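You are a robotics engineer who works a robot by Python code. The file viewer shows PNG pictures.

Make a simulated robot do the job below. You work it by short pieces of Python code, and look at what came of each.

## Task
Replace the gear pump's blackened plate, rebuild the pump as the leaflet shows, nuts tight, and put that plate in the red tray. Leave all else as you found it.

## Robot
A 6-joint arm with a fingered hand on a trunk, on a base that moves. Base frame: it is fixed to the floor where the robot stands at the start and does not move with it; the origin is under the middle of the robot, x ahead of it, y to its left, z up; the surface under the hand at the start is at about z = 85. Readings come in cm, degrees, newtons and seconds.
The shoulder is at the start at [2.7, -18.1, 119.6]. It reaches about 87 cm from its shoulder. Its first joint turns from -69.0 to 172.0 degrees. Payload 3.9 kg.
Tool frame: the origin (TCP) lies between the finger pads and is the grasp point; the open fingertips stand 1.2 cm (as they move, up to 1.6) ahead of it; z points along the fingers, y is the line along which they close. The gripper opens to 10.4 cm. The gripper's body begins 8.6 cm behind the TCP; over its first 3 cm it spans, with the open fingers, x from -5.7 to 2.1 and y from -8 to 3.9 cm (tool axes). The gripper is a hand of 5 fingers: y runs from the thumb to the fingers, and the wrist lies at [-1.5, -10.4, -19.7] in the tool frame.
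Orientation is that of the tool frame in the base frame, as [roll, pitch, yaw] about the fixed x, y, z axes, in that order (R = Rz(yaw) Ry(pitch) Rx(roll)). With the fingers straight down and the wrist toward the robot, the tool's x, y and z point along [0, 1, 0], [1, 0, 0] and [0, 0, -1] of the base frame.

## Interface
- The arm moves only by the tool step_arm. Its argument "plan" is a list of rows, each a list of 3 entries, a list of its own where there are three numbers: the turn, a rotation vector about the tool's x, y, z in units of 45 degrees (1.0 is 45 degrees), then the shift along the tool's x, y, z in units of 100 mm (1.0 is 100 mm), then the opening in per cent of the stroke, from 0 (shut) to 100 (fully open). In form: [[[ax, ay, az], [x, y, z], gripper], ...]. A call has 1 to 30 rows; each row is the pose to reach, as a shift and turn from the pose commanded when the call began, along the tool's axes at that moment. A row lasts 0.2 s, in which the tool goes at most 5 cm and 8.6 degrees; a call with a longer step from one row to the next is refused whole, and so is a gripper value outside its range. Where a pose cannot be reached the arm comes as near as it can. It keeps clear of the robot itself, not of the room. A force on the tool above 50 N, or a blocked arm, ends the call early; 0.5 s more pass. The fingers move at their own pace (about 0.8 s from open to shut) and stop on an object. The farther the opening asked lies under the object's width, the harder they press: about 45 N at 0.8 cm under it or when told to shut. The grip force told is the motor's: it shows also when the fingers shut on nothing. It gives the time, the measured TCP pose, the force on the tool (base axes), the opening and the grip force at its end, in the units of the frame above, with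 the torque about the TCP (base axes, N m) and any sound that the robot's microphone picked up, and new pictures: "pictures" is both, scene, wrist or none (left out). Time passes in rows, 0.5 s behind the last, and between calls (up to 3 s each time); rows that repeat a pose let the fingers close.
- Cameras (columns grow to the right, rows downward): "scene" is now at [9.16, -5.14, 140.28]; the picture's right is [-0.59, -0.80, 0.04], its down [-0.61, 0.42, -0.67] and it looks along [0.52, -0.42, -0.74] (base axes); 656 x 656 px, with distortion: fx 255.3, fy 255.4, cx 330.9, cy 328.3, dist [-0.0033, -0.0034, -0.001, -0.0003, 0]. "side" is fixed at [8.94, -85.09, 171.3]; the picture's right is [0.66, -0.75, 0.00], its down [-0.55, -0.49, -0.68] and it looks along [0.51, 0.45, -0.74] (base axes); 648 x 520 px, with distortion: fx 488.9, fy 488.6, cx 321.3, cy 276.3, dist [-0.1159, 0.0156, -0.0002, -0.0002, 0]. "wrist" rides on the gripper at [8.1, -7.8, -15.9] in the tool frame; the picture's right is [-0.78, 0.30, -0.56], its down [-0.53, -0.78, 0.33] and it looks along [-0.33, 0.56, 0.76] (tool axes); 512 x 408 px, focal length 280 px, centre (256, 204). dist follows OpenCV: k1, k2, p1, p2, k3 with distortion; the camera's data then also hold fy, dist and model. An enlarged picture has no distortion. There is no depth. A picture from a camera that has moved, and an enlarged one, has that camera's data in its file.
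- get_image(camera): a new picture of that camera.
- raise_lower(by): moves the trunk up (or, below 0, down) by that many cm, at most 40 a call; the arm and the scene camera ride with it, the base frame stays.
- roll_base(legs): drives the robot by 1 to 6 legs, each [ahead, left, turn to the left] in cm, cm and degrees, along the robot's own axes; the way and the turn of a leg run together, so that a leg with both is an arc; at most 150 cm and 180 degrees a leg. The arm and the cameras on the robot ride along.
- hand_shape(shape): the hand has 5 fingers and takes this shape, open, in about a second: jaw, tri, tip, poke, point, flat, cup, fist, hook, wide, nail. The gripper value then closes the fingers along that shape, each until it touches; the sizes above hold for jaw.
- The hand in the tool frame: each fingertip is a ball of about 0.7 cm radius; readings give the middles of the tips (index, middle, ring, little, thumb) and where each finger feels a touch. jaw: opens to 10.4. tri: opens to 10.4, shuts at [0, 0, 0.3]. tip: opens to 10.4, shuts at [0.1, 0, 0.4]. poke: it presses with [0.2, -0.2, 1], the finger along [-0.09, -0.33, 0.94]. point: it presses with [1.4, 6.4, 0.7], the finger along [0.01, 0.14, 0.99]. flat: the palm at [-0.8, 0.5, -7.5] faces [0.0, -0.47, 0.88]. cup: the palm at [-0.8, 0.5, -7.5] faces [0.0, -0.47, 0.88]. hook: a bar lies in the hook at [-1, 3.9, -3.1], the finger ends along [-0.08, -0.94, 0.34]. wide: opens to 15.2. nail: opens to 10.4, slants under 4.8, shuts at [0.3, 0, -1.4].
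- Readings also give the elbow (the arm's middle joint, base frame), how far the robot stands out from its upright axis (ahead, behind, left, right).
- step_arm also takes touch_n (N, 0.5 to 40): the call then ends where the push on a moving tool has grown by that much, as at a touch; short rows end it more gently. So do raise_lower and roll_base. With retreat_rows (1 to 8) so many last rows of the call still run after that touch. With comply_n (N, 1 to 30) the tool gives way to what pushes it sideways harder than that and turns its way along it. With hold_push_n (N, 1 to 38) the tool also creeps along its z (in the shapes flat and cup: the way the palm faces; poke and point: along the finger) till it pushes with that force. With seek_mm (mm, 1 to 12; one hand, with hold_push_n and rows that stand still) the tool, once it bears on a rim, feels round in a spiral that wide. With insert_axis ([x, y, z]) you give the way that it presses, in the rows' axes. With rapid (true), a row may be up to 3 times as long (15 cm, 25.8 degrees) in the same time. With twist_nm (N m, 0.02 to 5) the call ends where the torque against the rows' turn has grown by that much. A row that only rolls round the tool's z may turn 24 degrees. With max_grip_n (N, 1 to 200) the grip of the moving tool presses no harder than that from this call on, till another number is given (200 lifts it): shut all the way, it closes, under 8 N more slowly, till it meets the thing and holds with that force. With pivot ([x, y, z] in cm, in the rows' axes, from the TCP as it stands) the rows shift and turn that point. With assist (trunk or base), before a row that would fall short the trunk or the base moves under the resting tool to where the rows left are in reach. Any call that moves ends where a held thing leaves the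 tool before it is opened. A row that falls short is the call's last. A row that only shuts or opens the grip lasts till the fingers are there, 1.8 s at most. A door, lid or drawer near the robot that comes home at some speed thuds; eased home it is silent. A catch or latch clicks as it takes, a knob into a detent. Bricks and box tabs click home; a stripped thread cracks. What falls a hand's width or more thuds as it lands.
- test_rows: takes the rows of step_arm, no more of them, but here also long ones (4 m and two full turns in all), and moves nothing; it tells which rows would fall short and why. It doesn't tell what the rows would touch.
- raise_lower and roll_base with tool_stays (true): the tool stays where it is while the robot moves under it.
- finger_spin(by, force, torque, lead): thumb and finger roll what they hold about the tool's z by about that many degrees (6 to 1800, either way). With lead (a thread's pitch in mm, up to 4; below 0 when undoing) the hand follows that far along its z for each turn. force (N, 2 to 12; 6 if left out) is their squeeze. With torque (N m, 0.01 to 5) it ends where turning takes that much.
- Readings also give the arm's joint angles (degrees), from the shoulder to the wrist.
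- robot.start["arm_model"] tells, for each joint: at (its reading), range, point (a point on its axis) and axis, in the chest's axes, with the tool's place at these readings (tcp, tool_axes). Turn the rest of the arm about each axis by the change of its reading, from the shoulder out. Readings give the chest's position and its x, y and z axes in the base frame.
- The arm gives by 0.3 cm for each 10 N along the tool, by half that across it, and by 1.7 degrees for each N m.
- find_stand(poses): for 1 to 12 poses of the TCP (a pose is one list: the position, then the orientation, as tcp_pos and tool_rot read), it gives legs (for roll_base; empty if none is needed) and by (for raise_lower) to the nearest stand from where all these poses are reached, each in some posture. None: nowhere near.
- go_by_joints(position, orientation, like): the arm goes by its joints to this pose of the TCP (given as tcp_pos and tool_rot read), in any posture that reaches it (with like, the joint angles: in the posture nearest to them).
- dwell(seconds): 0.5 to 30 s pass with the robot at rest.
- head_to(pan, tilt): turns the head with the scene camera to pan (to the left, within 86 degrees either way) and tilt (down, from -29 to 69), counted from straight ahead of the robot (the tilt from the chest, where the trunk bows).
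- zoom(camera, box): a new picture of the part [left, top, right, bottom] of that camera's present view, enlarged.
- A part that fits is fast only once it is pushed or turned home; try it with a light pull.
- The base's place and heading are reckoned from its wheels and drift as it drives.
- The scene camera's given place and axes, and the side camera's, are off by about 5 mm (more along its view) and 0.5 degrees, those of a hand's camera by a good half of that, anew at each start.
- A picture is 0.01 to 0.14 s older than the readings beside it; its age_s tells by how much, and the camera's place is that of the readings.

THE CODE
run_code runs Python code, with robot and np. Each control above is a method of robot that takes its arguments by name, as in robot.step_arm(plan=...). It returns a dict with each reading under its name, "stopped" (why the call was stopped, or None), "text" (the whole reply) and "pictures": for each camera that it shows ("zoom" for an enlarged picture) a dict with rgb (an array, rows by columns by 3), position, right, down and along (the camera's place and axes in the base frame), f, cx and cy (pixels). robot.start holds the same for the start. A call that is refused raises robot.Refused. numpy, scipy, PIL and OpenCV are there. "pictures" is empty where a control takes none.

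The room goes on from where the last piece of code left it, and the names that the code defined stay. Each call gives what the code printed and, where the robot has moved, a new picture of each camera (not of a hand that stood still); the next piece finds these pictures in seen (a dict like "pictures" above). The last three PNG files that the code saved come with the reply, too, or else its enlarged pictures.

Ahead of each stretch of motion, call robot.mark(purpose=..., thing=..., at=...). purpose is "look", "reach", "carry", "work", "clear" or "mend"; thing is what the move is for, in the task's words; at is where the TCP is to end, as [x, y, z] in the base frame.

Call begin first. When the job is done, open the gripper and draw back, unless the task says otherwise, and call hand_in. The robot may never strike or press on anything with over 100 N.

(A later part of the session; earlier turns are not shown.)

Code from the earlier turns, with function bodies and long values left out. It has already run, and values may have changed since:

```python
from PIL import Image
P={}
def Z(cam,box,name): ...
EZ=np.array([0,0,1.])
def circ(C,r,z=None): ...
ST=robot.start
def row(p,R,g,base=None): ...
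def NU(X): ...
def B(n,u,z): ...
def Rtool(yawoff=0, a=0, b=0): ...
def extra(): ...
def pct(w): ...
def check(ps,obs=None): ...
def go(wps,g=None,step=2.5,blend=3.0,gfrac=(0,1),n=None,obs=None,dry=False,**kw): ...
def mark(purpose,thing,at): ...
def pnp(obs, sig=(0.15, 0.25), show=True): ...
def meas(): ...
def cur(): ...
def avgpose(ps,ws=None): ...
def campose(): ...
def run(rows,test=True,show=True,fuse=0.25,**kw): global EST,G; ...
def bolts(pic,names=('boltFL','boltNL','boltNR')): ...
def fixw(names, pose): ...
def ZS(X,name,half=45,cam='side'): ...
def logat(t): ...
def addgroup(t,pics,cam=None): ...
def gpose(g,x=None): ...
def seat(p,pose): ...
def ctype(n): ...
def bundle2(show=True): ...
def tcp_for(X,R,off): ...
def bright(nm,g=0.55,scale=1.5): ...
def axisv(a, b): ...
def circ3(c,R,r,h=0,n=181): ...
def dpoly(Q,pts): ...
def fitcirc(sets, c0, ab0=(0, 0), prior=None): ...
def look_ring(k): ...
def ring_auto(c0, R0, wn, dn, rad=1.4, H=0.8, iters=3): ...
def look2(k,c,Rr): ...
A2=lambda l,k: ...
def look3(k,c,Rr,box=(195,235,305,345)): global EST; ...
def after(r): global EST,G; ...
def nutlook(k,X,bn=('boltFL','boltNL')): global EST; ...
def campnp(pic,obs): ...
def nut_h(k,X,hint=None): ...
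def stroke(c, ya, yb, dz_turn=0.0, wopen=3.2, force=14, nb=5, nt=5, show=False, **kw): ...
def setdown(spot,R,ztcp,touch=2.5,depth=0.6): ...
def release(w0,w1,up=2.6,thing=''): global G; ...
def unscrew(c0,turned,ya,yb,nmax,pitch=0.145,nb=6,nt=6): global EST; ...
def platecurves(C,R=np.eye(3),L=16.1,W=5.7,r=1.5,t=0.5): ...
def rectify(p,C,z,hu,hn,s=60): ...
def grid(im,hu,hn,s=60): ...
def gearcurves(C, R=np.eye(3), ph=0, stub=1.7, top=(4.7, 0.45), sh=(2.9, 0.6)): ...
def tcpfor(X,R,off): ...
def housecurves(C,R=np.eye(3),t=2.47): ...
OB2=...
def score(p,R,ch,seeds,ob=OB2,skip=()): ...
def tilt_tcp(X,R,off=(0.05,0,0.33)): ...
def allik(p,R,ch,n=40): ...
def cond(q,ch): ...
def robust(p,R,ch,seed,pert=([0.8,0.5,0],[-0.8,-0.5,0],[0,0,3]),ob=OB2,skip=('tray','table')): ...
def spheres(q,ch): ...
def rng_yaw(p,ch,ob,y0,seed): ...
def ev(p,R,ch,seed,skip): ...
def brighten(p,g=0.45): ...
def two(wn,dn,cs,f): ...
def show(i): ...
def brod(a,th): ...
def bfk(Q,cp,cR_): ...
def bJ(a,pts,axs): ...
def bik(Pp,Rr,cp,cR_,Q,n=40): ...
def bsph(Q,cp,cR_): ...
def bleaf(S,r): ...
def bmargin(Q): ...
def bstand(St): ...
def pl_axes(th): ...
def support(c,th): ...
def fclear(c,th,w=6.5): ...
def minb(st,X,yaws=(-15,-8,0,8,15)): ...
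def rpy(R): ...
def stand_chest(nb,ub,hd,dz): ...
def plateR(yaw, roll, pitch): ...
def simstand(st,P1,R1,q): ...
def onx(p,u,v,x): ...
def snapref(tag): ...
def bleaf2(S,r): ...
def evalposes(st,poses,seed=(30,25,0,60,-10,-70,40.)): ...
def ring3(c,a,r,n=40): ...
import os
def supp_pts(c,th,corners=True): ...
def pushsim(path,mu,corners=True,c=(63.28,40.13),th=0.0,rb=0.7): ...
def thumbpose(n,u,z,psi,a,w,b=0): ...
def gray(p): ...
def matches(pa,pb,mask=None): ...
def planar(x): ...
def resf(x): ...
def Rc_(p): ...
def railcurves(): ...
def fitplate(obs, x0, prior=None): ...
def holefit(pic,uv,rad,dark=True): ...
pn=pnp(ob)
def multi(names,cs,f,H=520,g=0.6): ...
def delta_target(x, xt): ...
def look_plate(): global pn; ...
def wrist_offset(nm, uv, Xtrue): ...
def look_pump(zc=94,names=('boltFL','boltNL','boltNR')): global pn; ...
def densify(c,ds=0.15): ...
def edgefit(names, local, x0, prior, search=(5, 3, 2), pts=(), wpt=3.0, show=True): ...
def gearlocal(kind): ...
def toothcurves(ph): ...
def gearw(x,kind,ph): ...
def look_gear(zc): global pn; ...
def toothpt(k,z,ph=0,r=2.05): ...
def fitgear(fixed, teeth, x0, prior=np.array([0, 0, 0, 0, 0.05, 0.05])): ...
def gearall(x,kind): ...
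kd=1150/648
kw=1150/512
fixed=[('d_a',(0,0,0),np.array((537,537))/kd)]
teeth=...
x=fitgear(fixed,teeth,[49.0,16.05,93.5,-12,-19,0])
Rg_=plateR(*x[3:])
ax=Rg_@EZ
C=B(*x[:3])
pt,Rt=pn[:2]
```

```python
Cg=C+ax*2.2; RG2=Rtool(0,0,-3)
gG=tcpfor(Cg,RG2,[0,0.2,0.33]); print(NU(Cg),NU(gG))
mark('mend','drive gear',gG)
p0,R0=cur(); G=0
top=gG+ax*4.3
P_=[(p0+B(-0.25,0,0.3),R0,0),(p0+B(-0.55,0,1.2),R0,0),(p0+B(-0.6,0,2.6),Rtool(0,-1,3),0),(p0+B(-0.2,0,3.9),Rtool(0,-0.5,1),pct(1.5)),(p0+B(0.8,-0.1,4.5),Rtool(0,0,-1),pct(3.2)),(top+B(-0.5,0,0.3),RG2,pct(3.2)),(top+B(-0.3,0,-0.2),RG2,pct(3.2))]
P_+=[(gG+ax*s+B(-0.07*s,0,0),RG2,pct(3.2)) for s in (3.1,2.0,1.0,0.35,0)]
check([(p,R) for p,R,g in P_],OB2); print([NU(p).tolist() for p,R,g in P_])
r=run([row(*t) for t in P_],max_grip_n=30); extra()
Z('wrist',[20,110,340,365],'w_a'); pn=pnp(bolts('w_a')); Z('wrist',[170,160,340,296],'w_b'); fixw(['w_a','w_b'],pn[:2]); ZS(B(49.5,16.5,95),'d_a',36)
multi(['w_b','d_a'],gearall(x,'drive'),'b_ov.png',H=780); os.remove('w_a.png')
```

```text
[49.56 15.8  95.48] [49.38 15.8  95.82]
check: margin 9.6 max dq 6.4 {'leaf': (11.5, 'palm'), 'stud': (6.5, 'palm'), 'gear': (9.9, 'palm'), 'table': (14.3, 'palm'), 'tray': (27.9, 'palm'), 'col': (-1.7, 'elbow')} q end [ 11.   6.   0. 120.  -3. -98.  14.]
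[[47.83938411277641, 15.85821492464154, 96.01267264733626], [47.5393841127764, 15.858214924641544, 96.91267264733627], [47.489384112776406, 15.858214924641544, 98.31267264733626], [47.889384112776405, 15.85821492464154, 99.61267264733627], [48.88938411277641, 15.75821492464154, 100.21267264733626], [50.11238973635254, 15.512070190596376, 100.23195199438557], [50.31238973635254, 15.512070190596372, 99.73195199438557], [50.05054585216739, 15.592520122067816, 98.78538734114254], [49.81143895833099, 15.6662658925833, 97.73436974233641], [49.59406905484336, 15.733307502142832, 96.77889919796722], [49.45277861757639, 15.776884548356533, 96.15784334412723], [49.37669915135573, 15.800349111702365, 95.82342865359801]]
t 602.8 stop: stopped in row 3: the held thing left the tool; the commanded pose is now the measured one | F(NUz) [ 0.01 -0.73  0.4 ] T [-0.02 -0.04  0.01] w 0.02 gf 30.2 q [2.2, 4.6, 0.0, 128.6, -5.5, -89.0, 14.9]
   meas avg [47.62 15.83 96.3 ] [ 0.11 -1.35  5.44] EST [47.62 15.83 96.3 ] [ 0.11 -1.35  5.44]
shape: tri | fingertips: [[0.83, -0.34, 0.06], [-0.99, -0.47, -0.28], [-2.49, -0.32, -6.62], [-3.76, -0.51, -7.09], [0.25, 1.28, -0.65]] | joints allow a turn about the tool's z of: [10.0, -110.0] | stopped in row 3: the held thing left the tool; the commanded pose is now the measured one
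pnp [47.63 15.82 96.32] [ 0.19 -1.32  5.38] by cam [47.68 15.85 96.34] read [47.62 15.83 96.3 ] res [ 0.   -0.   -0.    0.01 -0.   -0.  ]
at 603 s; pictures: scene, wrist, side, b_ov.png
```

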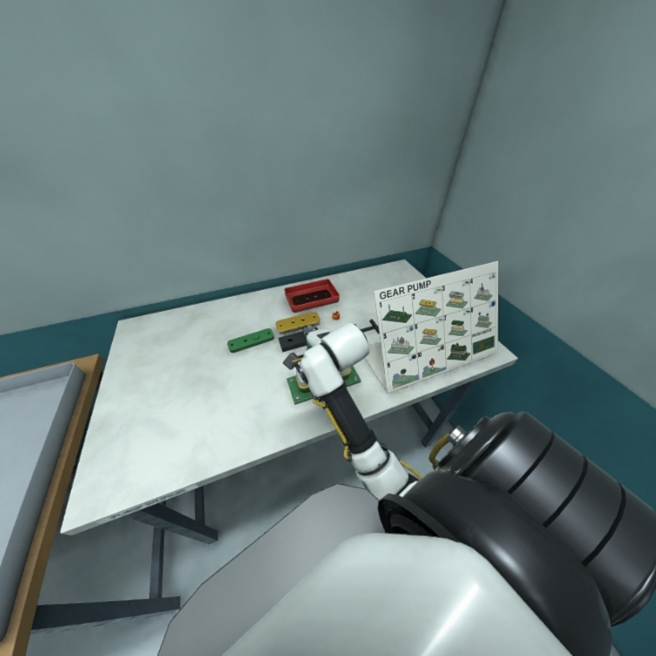

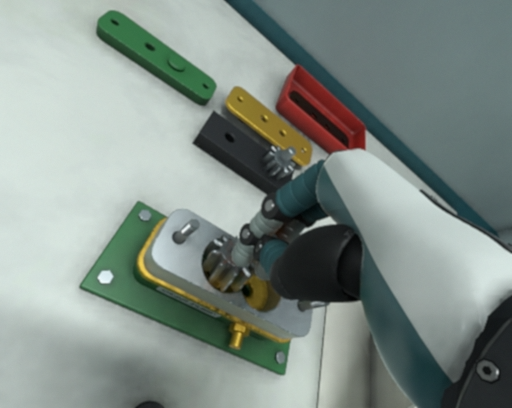

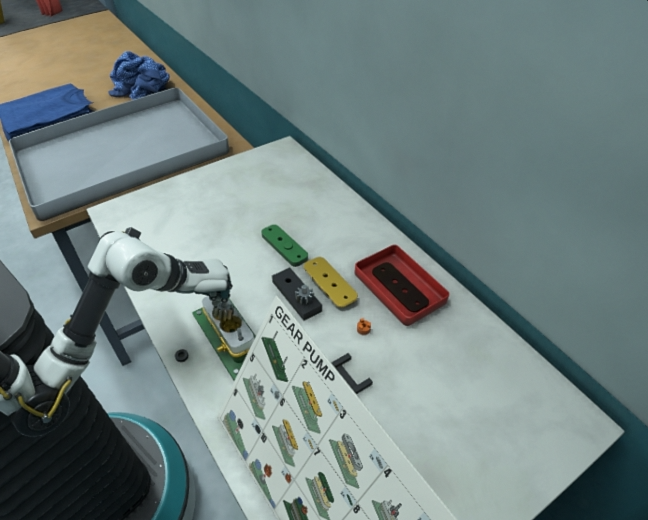

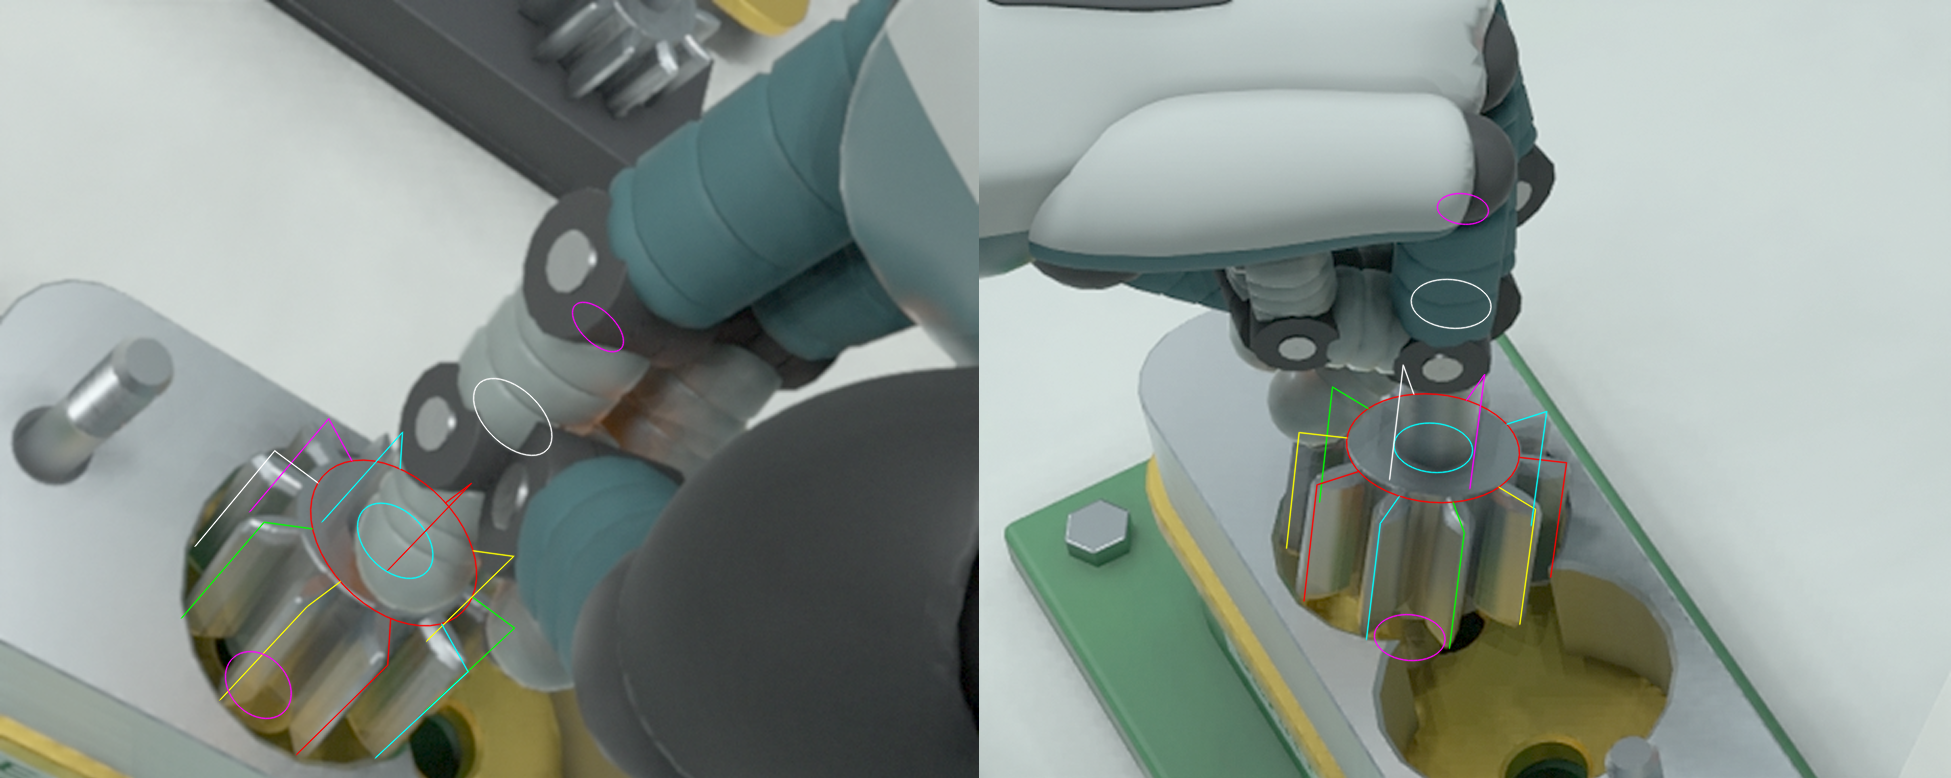

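```python
G=0
P2=[(B(47.5,15.86,96.9),Rtool(0,-1.2,5),0)]+P_[2:]
r=run([row(*t) for t in P2],max_grip_n=9); extra()
Z('wrist',[20,110,340,365],'w_a'); pn=pnp(bolts('w_a')); Z('wrist',[170,160,340,296],'w_b'); fixw(['w_a','w_b'],pn[:2]); ZS(B(49.5,16.5,95),'d_a',36)
multi(['w_b','d_a'],gearall(x,'drive'),'b_ov.png',H=780); os.remove('w_a.png')
```

```text
t 605.5 stop: None | F(NUz) [ 6.07 -3.26 31.  ] T [0.07 0.31 0.01] w 1.95 gf 0.2 q [11.5, 6.6, 0.0, 122.2, -2.3, -98.0, 14.8]
   meas avg [49.95 15.66 97.59] [ 0.   -0.54 -0.77] EST [49.95 15.66 97.59] [ 0.   -0.54 -0.77]
shape: tri | fingertips: [[0.71, -0.2, -0.59], [-1.01, -0.03, -0.83], [-2.46, -0.68, -5.64], [-3.66, -0.78, -6.2], [0.12, 0.96, -0.83]] | joints allow a turn about the tool's z of: [80.0, -100.0]
pnp [49.78 15.65 97.75] [-1.02 -0.43 -0.95] by cam [49.91 15.63 97.59] read [49.95 15.66 97.59] res [-0.08 -0.04  0.08 -0.02 -0.01  0.05]
at 607 s; pictures: scene, wrist, side, b_ov.png
```

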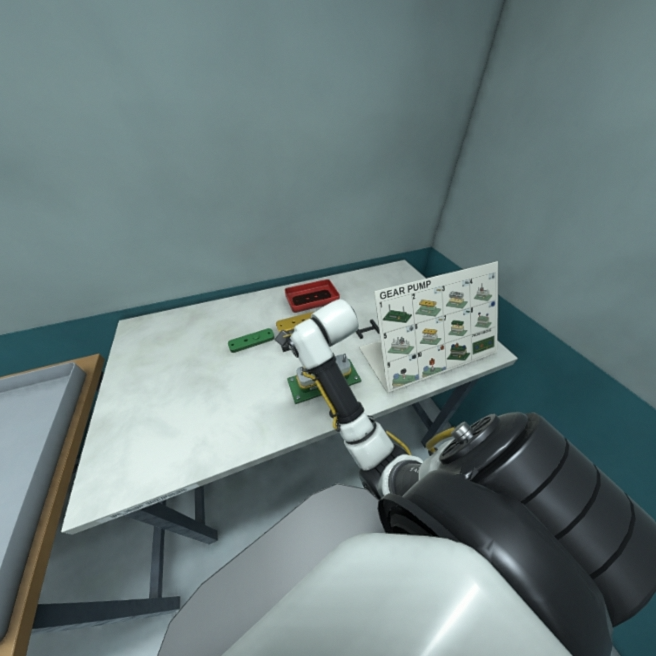

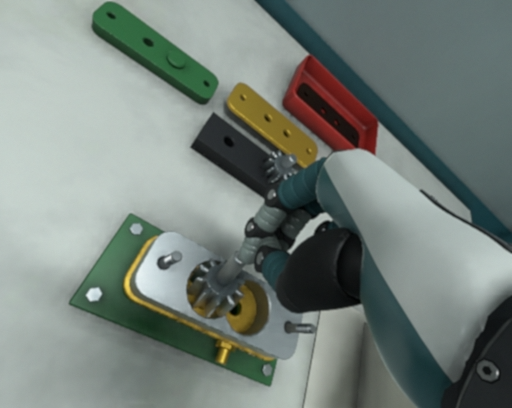

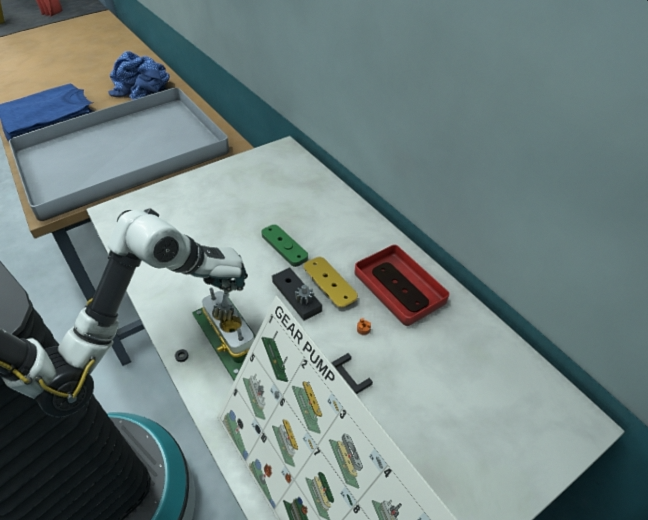

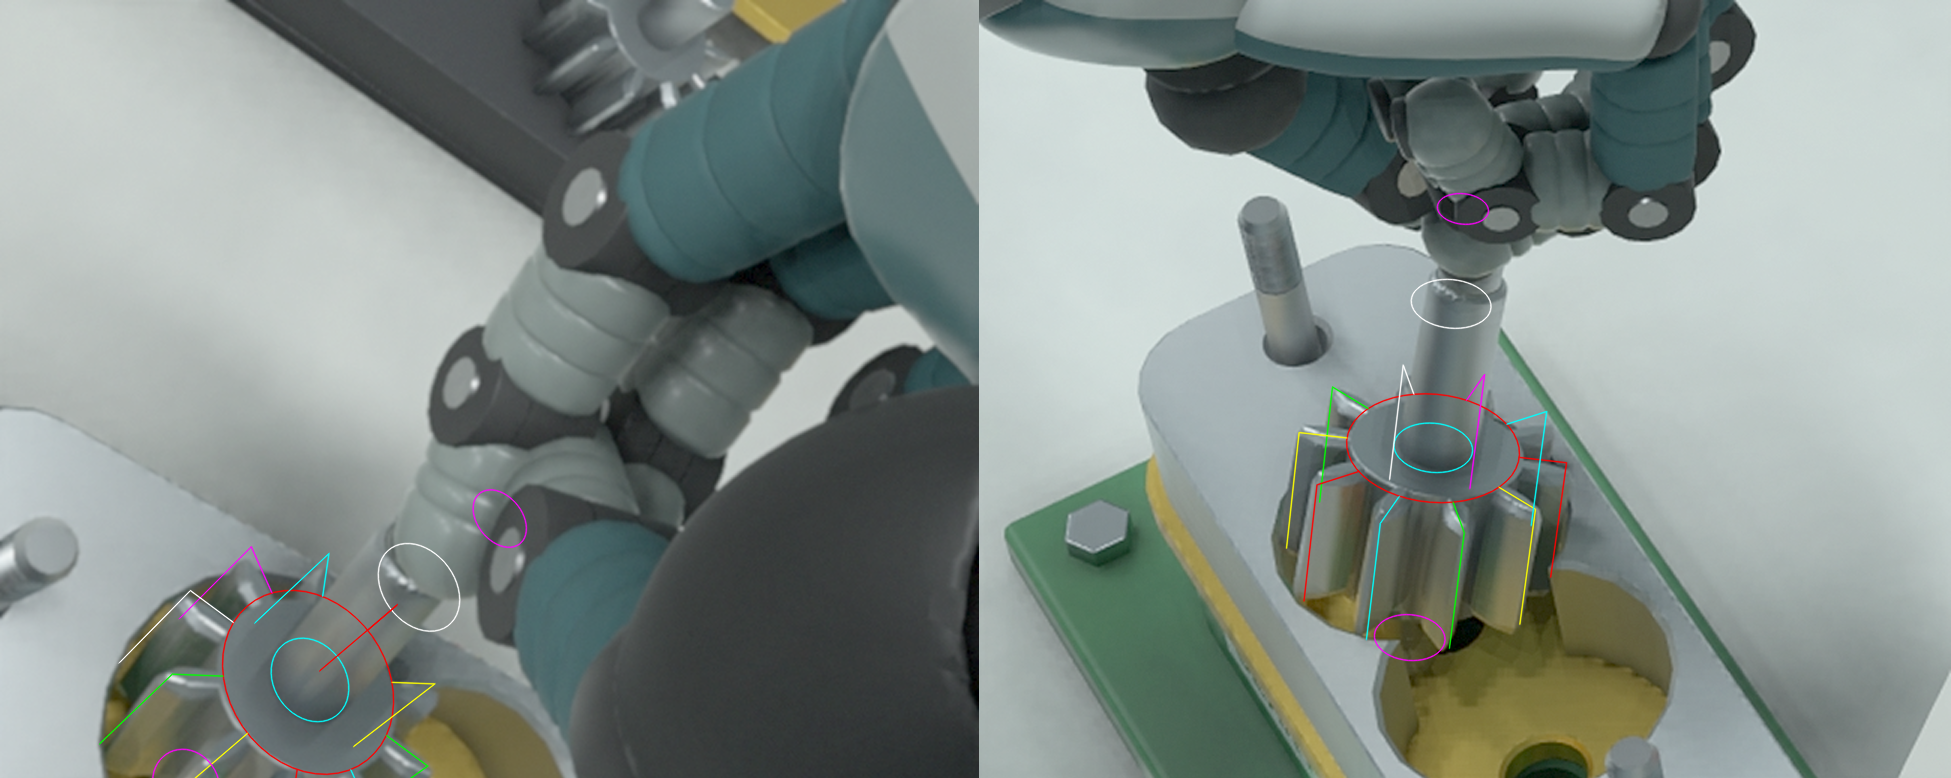

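```python
EST=(gG,RG2); up=B(49.9,15.6,100.6); mark('mend','drive gear',up)
rows=[row(gG+(up-gG)*t,RG2,pct(w)) for t,w in ((0.25,3.2),(0.55,3.2),(0.85,3.2),(1,4.5),(1,6.0))]
r=run(rows,max_grip_n=40); extra()
Z('wrist',[170,160,340,296],'w_b'); ZS(B(49.5,16.5,96),'d_a',36)
multi(['w_b','d_a'],gearall(x,'drive'),'b_ov.png',H=780)
```

```text
t 608.6 stop: None | F(NUz) [ 0.28 -0.49 -0.2 ] T [ 0.02 -0.01  0.03] w 5.86 gf 0.0 q [17.1, 6.1, 0.0, 123.3, -2.5, -106.8, 13.4]
   meas avg [ 49.86  15.63 100.6 ] [-0.01 -0.03 -3.03] EST [ 49.89  15.61 100.6 ] [-0.   -0.01 -3.01]
shape: tri | fingertips: [[0.77, 3.67, 0.34], [-0.89, 3.78, 0.37], [-2.46, -0.68, -5.64], [-3.57, -0.85, -6.1], [-0.05, -3.84, 0.28]] | joints allow a turn about the tool's z of: [60.0, -100.0]
at 609 s; pictures: scene, wrist, side, b_ov.png
```

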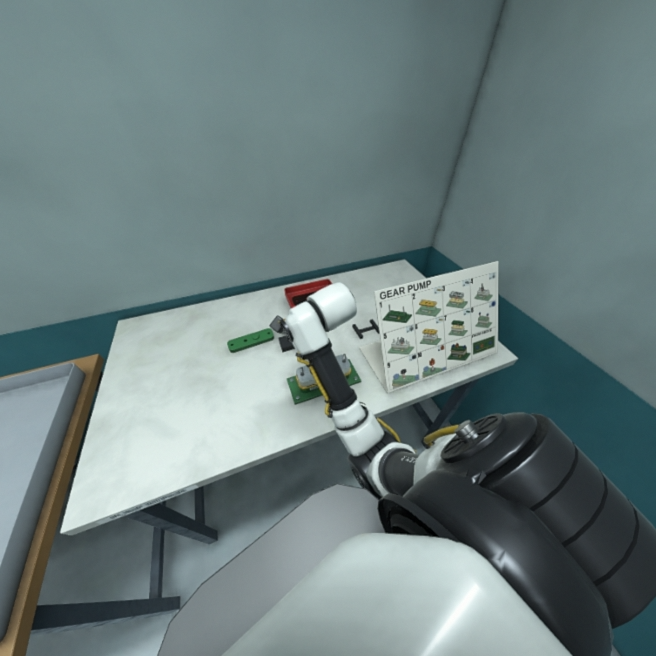

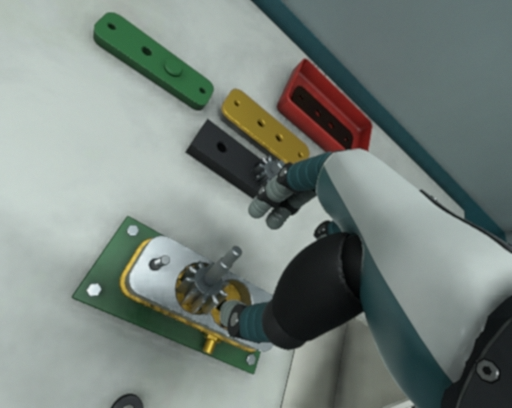

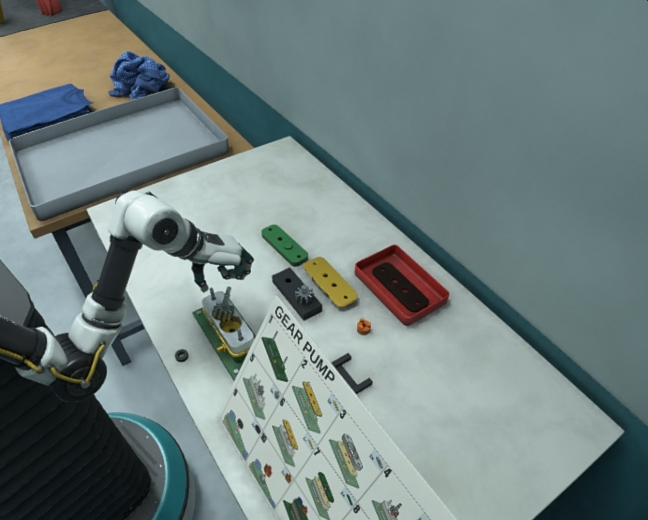

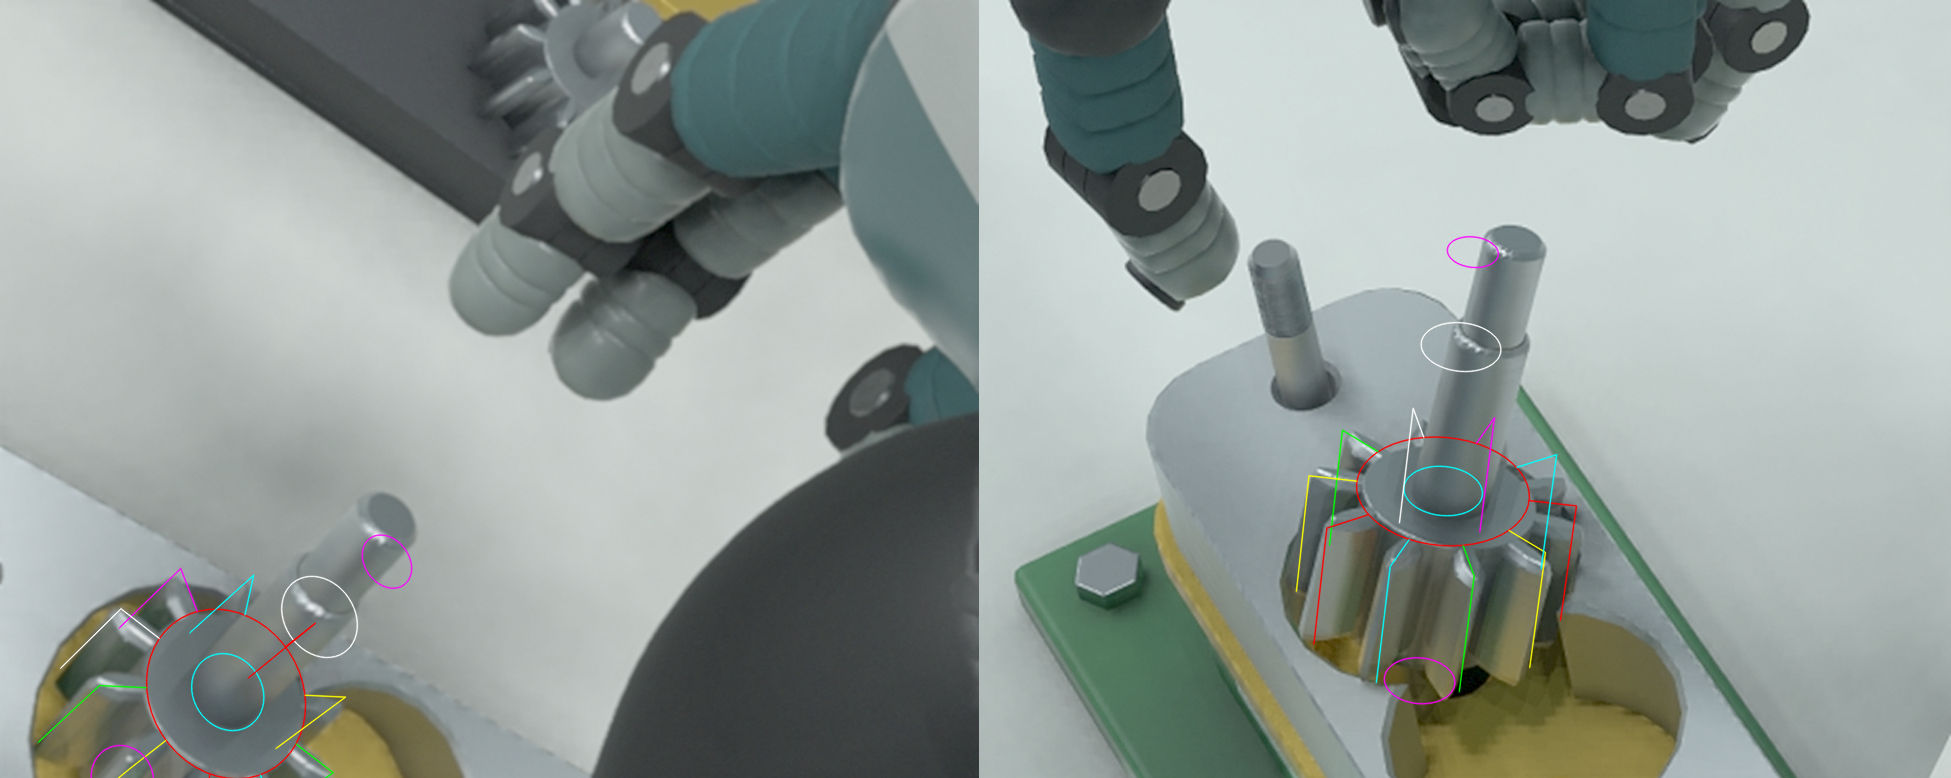

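```python
fixw(['w_b'],avgpose([cur(),meas(),campose()]))
kw=780/408; kd=1.5
x,res_=fitplate([('w_b',(0,0,4.83),np.array((388,513))/kw),('d_a',(0,0,4.83),np.array((535,241))/kd),('w_b',(0,0,0),np.array((228,688))/kw),('d_a',(0,0,0),np.array((471,492))/kd)],[49,15.95,93.4,0,-22,0],np.array([0,0,0,100,0,0])); print(x,res_)
ax=plateR(*x[3:])@EZ; C=B(*x[:3]); print(NU(ax),np.degrees(np.arccos(ax[2])),'stub',NU(C-3.9*ax))
Cg=C+ax*2.2; gG=tcpfor(Cg,RG2,[0,0.15,0.33]); print(NU(Cg),NU(gG))
mark('mend','drive gear',gG)
P_=[(gG+ax*4.7+B(-0.6,0,0),pct(4.0)),(gG+ax*4.3+B(-0.2,0,0),pct(2.4)),(gG+ax*4.1,pct(2.4))]+[(gG+ax*s,pct(2.4)) for s in (3.7,3.2,2.6,2.0,1.4,0.9,0.45,0.15,0)]
r=run([row(p,RG2,g) for p,g in P_],touch_n=3,max_grip_n=30); extra()
Z('wrist',[20,110,340,365],'w_a'); pn=pnp(bolts('w_a',('boltFL','boltNL'))); Z('wrist',[170,160,340,296],'w_b'); fixw(['w_a','w_b'],pn[:2]); ZS(B(49.5,16.5,95),'d_a',36)
multi(['w_b','d_a'],[B(*x[:3])+c@plateR(*x[3:]).T for c in gearlocal('drive')],'b_ov.png',H=780); os.remove('w_a.png')
```

```text
[ 49.01  15.99  93.25   0.   -23.99   5.06] [ 1.3  0.1 -0.3 -1.6 -1.2 -0.9 -0.1  2.   0.   0.  -0.   0.  -0.   0. ]
[ 0.4  -0.09  0.91] 24.487929043852702 stub [47.43 16.33 89.7 ]
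[49.9  15.8  95.25] [49.77 15.8  95.59]
t 611.9 stop: None | F(NUz) [0.  0.  0.2] T [0.02 0.01 0.02] w 2.12 gf 0.0 q [10.7, 6.1, 0.0, 120.0, -2.7, -97.2, 14.4]
   meas avg [49.76 15.82 95.51] [ 0.02 -0.04 -2.99] EST [49.77 15.8  95.57] [ 0.01 -0.01 -3.  ]
shape: tri | fingertips: [[0.84, 1.83, 0.41], [-0.88, 1.96, 0.46], [-2.42, -0.7, -5.57], [-3.6, -0.83, -6.19], [0.03, -1.99, 0.38]] | joints allow a turn about the tool's z of: [80.0, -100.0]
pnp [49.77 15.81 95.56] [ 0.08 -0.1  -2.97] by cam [49.71 15.84 95.56] read [49.77 15.8  95.57] res [-0.01 -0.    0.01  0.  ]
at 612 s; pictures: scene, wrist, side, b_ov.png
```

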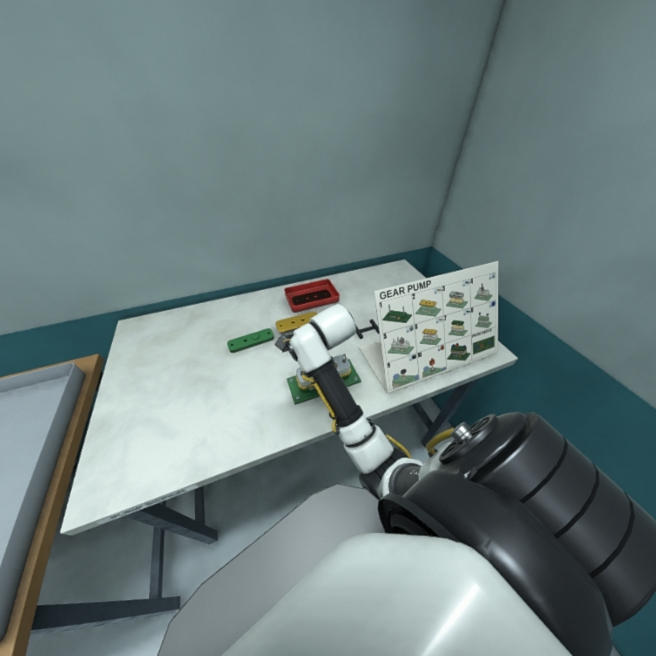

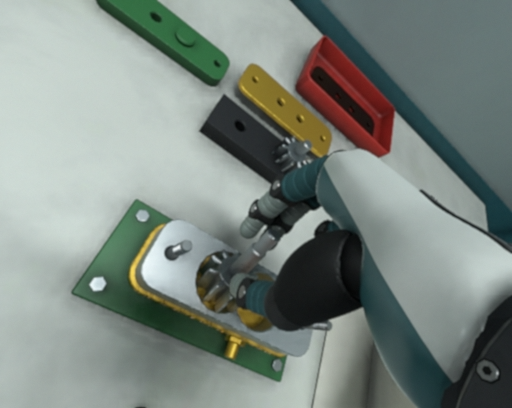

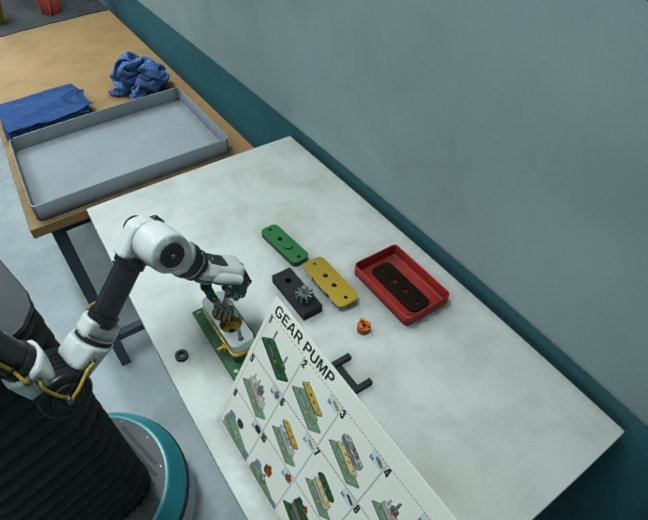

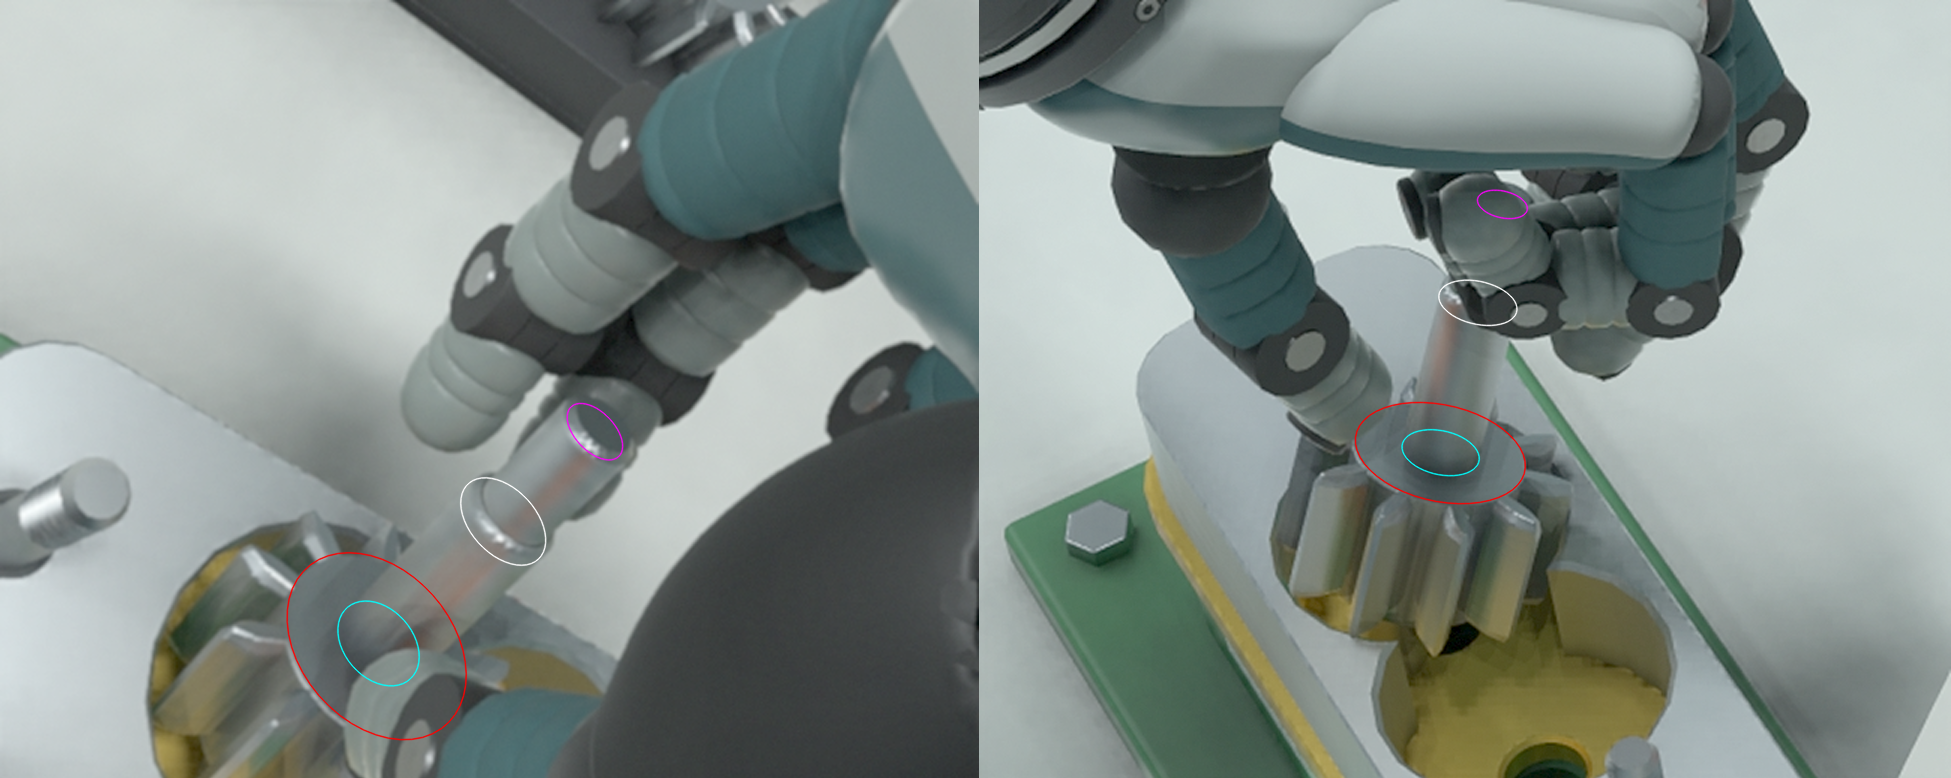

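```python
p0,R0=cur(); tg=B(47.38,15.98,95.75); mark('mend','drive gear',tg)
r=run([row(p0+(tg-p0)*t,RG2,G) for t in (0.1,0.25,0.36,0.46,0.56,0.66,0.75,0.83,0.9,0.96,1)],touch_n=6); extra()
Z('wrist',[20,110,340,365],'w_a'); pn=pnp(bolts('w_a',('boltFL','boltNL'))); Z('wrist',[150,170,320,306],'w_b'); fixw(['w_a','w_b'],pn[:2]); ZS(B(48.4,16.5,94),'d_a',36)
multi(['w_b','d_a'],[B(48.4,15.98,91.87)+c for c in gearlocal('drive')],'b_ov.png',H=780); os.remove('w_a.png')
```

```text
t 614.3 stop: None | F(NUz) [ 1.91 -0.2   0.8 ] T [-0.03  0.02 -0.04] w 2.25 gf 0.0 q [7.6, 5.4, 0.0, 124.8, -3.4, -98.8, 14.2]
   meas avg [47.51 15.93 95.84] [ 0.01 -0.04 -2.99] EST [47.41 15.97 95.77] [ 0.   -0.01 -3.  ]
shape: tri | fingertips: [[0.84, 1.83, 0.41], [-0.87, 2.02, 0.44], [-2.42, -0.7, -5.57], [-3.6, -0.83, -6.19], [0.03, -1.99, 0.38]] | touch: [[0.59, 1.81, 0.44], [-0.49, 1.86, 1.1], -, -, -] | joints allow a turn about the tool's z of: [40.0, -100.0]
pnp [47.48 15.98 95.9 ] [ 0.06 -0.06 -3.02] by cam [47.53 15.96 95.93] read [47.41 15.97 95.77] res [-0.01 -0.    0.01  0.  ]
at 614 s; pictures: scene, wrist, side, b_ov.png
```

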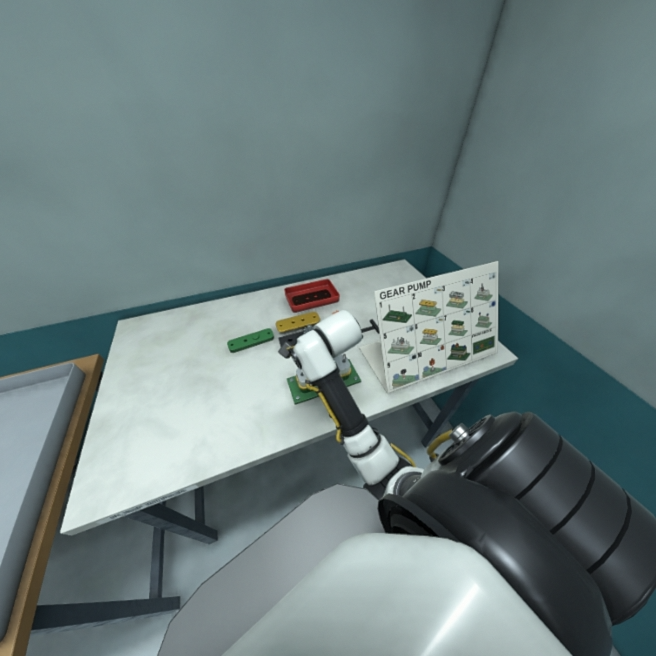

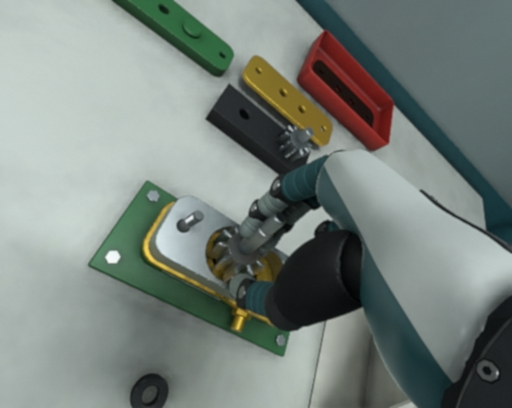

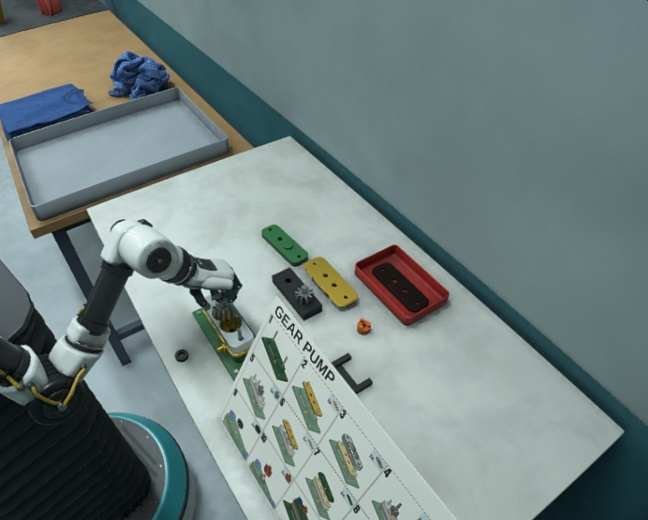

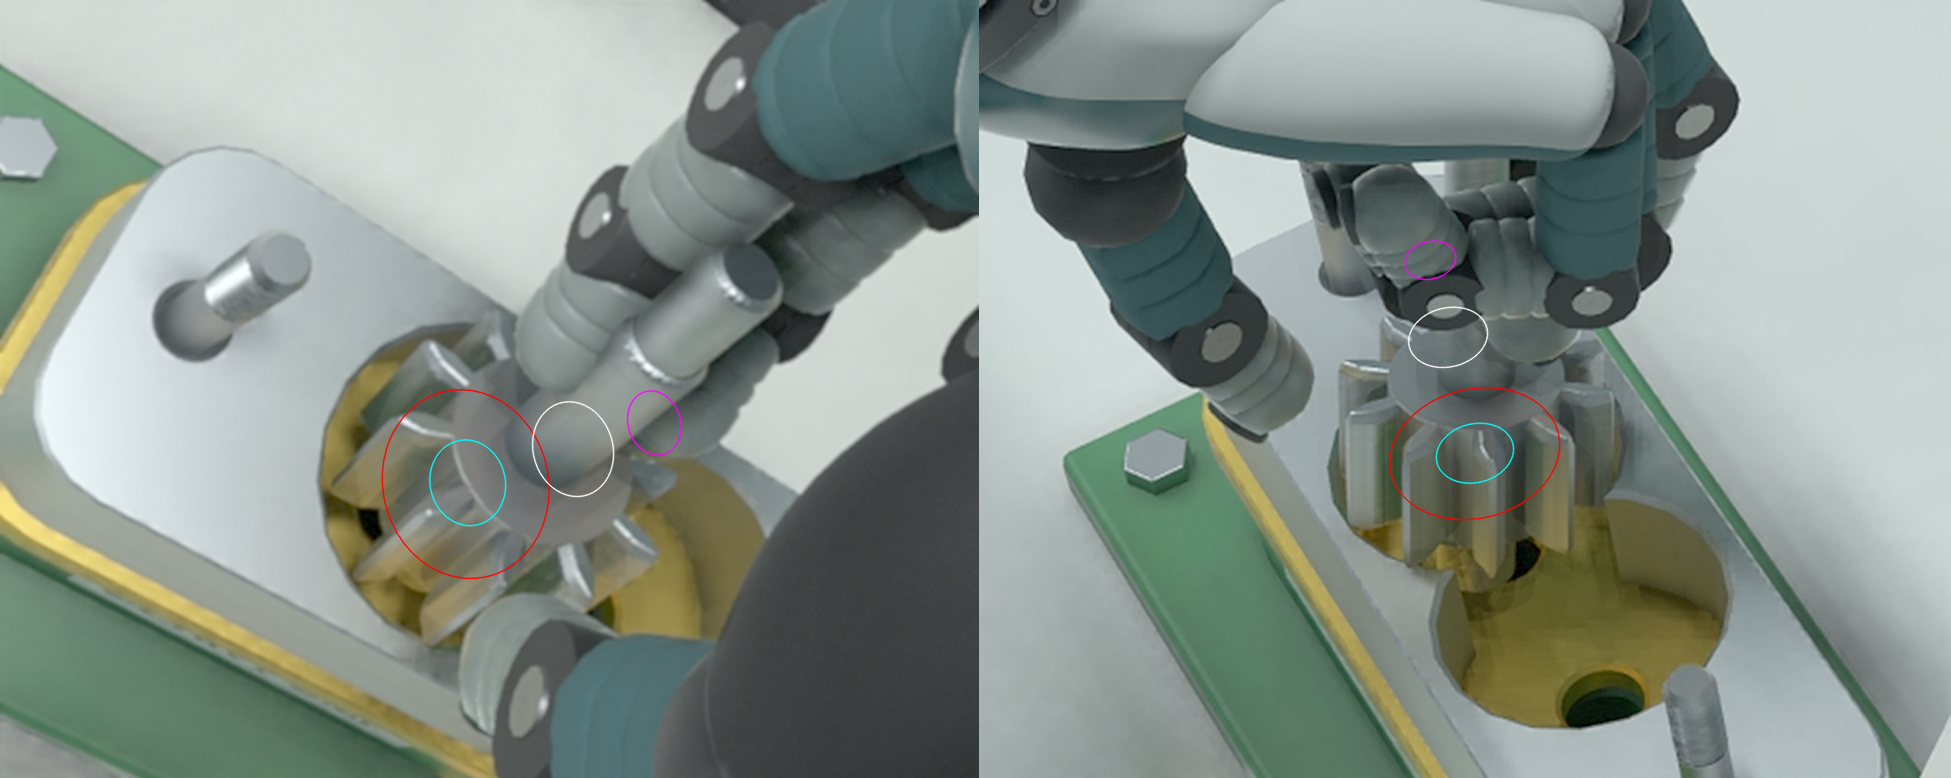

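```python
kw=780/408; kd=1.5
fixed=[('w_b',(0,0,4.83),np.array((748,277))/kw),('w_b',(0,0,0),np.array((543,452))/kw),('d_a',(0,0,0),np.array((497,370))/kd)]
teeth=[('d_a',-0.15,np.array(p)/kd) for p in ((362,367),(371,410),(430,440),(513,452),(590,435),(632,398))]+[('d_a',-2.3,np.array(p)/kd) for p in ((372,522),(433,565),(512,577),(590,552))]
teeth+=[('w_b',-0.15,np.array(p)/kw) for p in ((428,345),(400,420),(657,555),(588,595))]+[('w_b',-2.3,np.array(p)/kw) for p in ((332,490),(357,578),(425,640))]
for ph in (-20,-10): x=fitgear(fixed,teeth,[48.75,16.0,93.4,ph,-14,0])
ax=plateR(*x[3:])@EZ; C=B(*x[:3]); print('axis',NU(ax),'tilt',np.degrees(np.arccos(ax[2]))); pt,Rt=pn[:2]
for h in (-3.9,-2.35,0,2,2.85,4.8): print(h,NU(C+ax*h),'tool',np.round(Rt.T@(C+ax*h-pt),2))
multi(['w_b','d_a'],gearall(x,'drive')+[circ(B(48.40,15.98,91.92),2.27),circ(B(48.40,15.98,89.47),0.71)],'b_ov.png',H=780)
```

```text
gear [ 48.67  16.05  93.76 -19.07  -9.3   11.08] rms 2.6 [-0.3 -5.8  1.8 -3.9 -0.9  1.   0.9 -1.4  0.4  3.6 -1.1  8.4 -1.   6.4 -1.4  2.5 -2.7 -3.   1.   1.4 -2.3 -2.3 -0.2 -4.4 -1.9 -3.3 -0.2 -0.1 -0.9
  0.5 -1.3 -0.9  0.9  0.9  2.  -1.4  1.3 -1.4  2.3 -0.3]
gear [ 48.67  16.05  93.76 -19.07  -9.3   11.08] rms 2.6 [-0.3 -5.8  1.8 -3.9 -0.9  1.   0.9 -1.4  0.4  3.6 -1.1  8.4 -1.   6.4 -1.4  2.5 -2.7 -3.   1.   1.4 -2.3 -2.3 -0.2 -4.4 -1.9 -3.3 -0.2 -0.1 -0.9
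  0.5 -1.3 -0.9  0.9  0.9  2.  -1.4  1.3 -1.4  2.3 -0.3]
axis [ 0.21 -0.13  0.97] tilt 14.426977286199369
-3.9 [47.84 16.56 89.99] tool [-0.59  0.67  5.88]
-2.35 [48.17 16.36 91.49] tool [-0.39  0.92  4.37]
0 [48.67 16.05 93.76] tool [-0.08  1.3   2.07]
2 [49.1  15.79 95.7 ] tool [0.18 1.62 0.11]
2.85 [49.28 15.68 96.52] tool [ 0.29  1.76 -0.72]
4.8 [49.69 15.43 98.41] tool [ 0.55  2.08 -2.63]
at 614 s; pictures: b_ov.png
```

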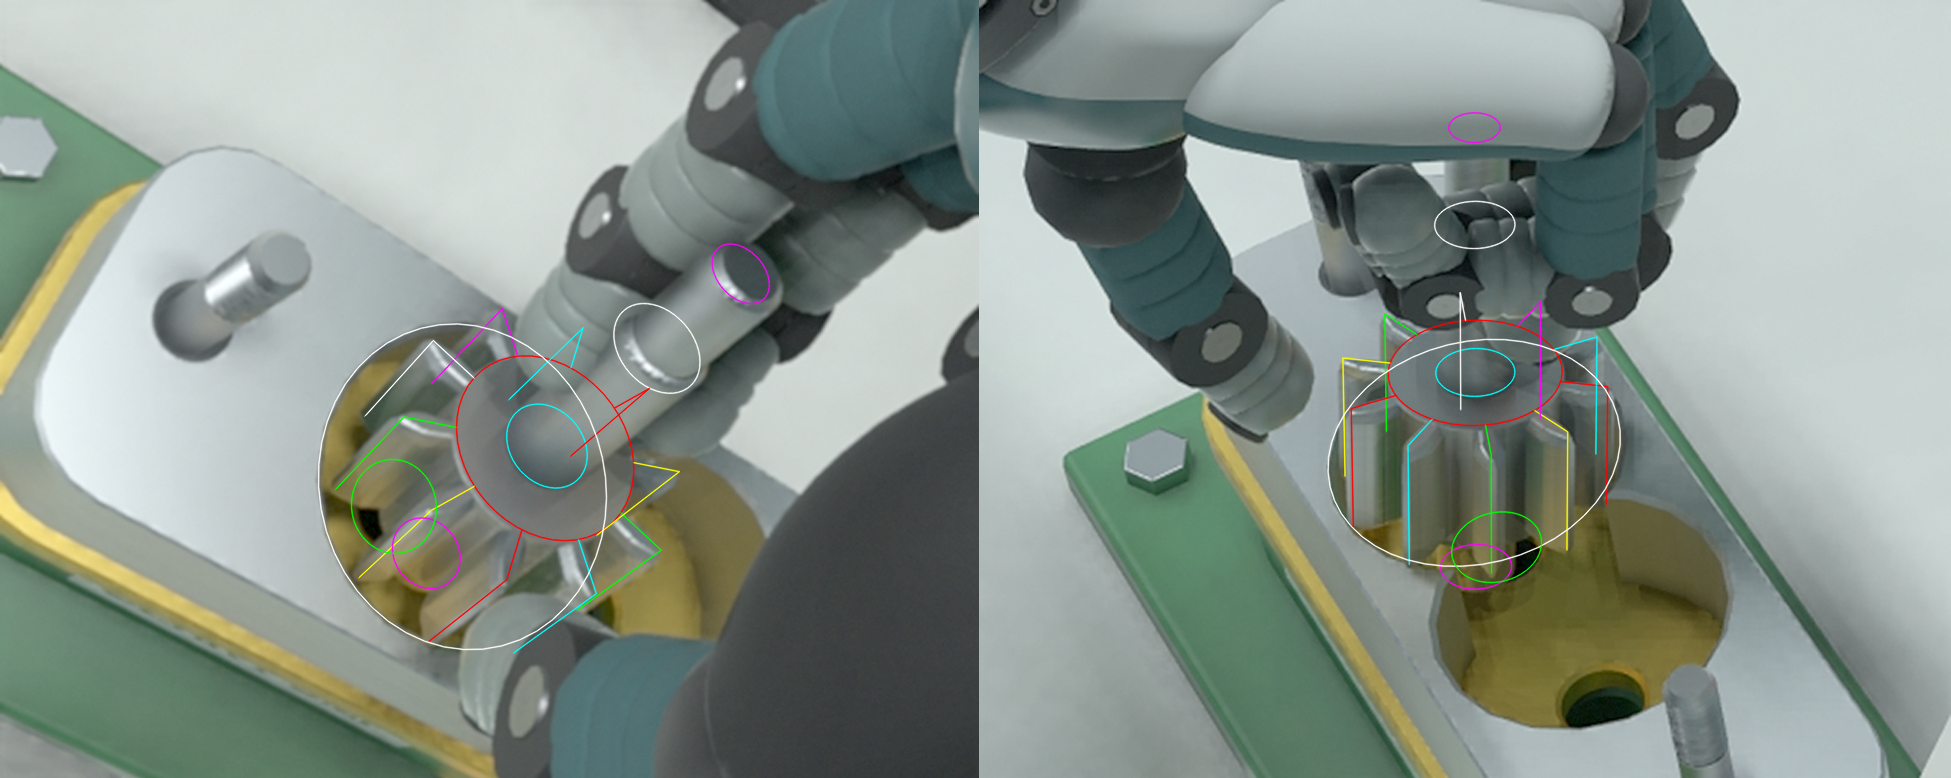

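```python
p0,R0=cur(); mark('mend','drive gear',B(49.8,15.8,95.6))
wps=[(B(48.9,15.8,95.65),RG2),(B(49.7,15.75,95.6),RG2),(B(51.2,15.5,99.6),Rtool(0,0,-6))]
r=go(wps,n=15,blend=0.5,obs=OB2,touch_n=5); extra()
Z('wrist',[150,170,320,306],'w_b'); ZS(B(48.9,16.5,95),'d_a',36)
```

```text
check: margin 8.9 max dq 1.5 {'leaf': (11.6, 'palm'), 'stud': (6.2, 'palm'), 'gear': (9.6, 'palm'), 'table': (14.1, 'fore'), 'tray': (27.5, 'palm'), 'col': (-1.4, 'elbow')} q end [  19.    7.    0.  117.   -1. -106.   14.]
t 618.0 stop: None | F(NUz) [ 0.34  0.12 -0.8 ] T [-0.02  0.01  0.02] w 2.37 gf 0.0 q [19.6, 6.7, 0.0, 117.9, -1.1, -107.0, 13.7]
   meas avg [51.31 15.55 99.63] [ 0.09 -0.04 -6.1 ] EST [51.23 15.51 99.61] [ 0.02 -0.01 -6.02]
shape: tri | fingertips: [[0.79, 1.89, 0.36], [-0.98, 1.84, 0.37], [-2.42, -0.7, -5.57], [-3.6, -0.83, -6.19], [0.03, -1.99, 0.38]] | joints allow a turn about the tool's z of: [60.0, -90.0]
at 618 s; pictures: scene, wrist, side, w_b.png, d_a.png
```

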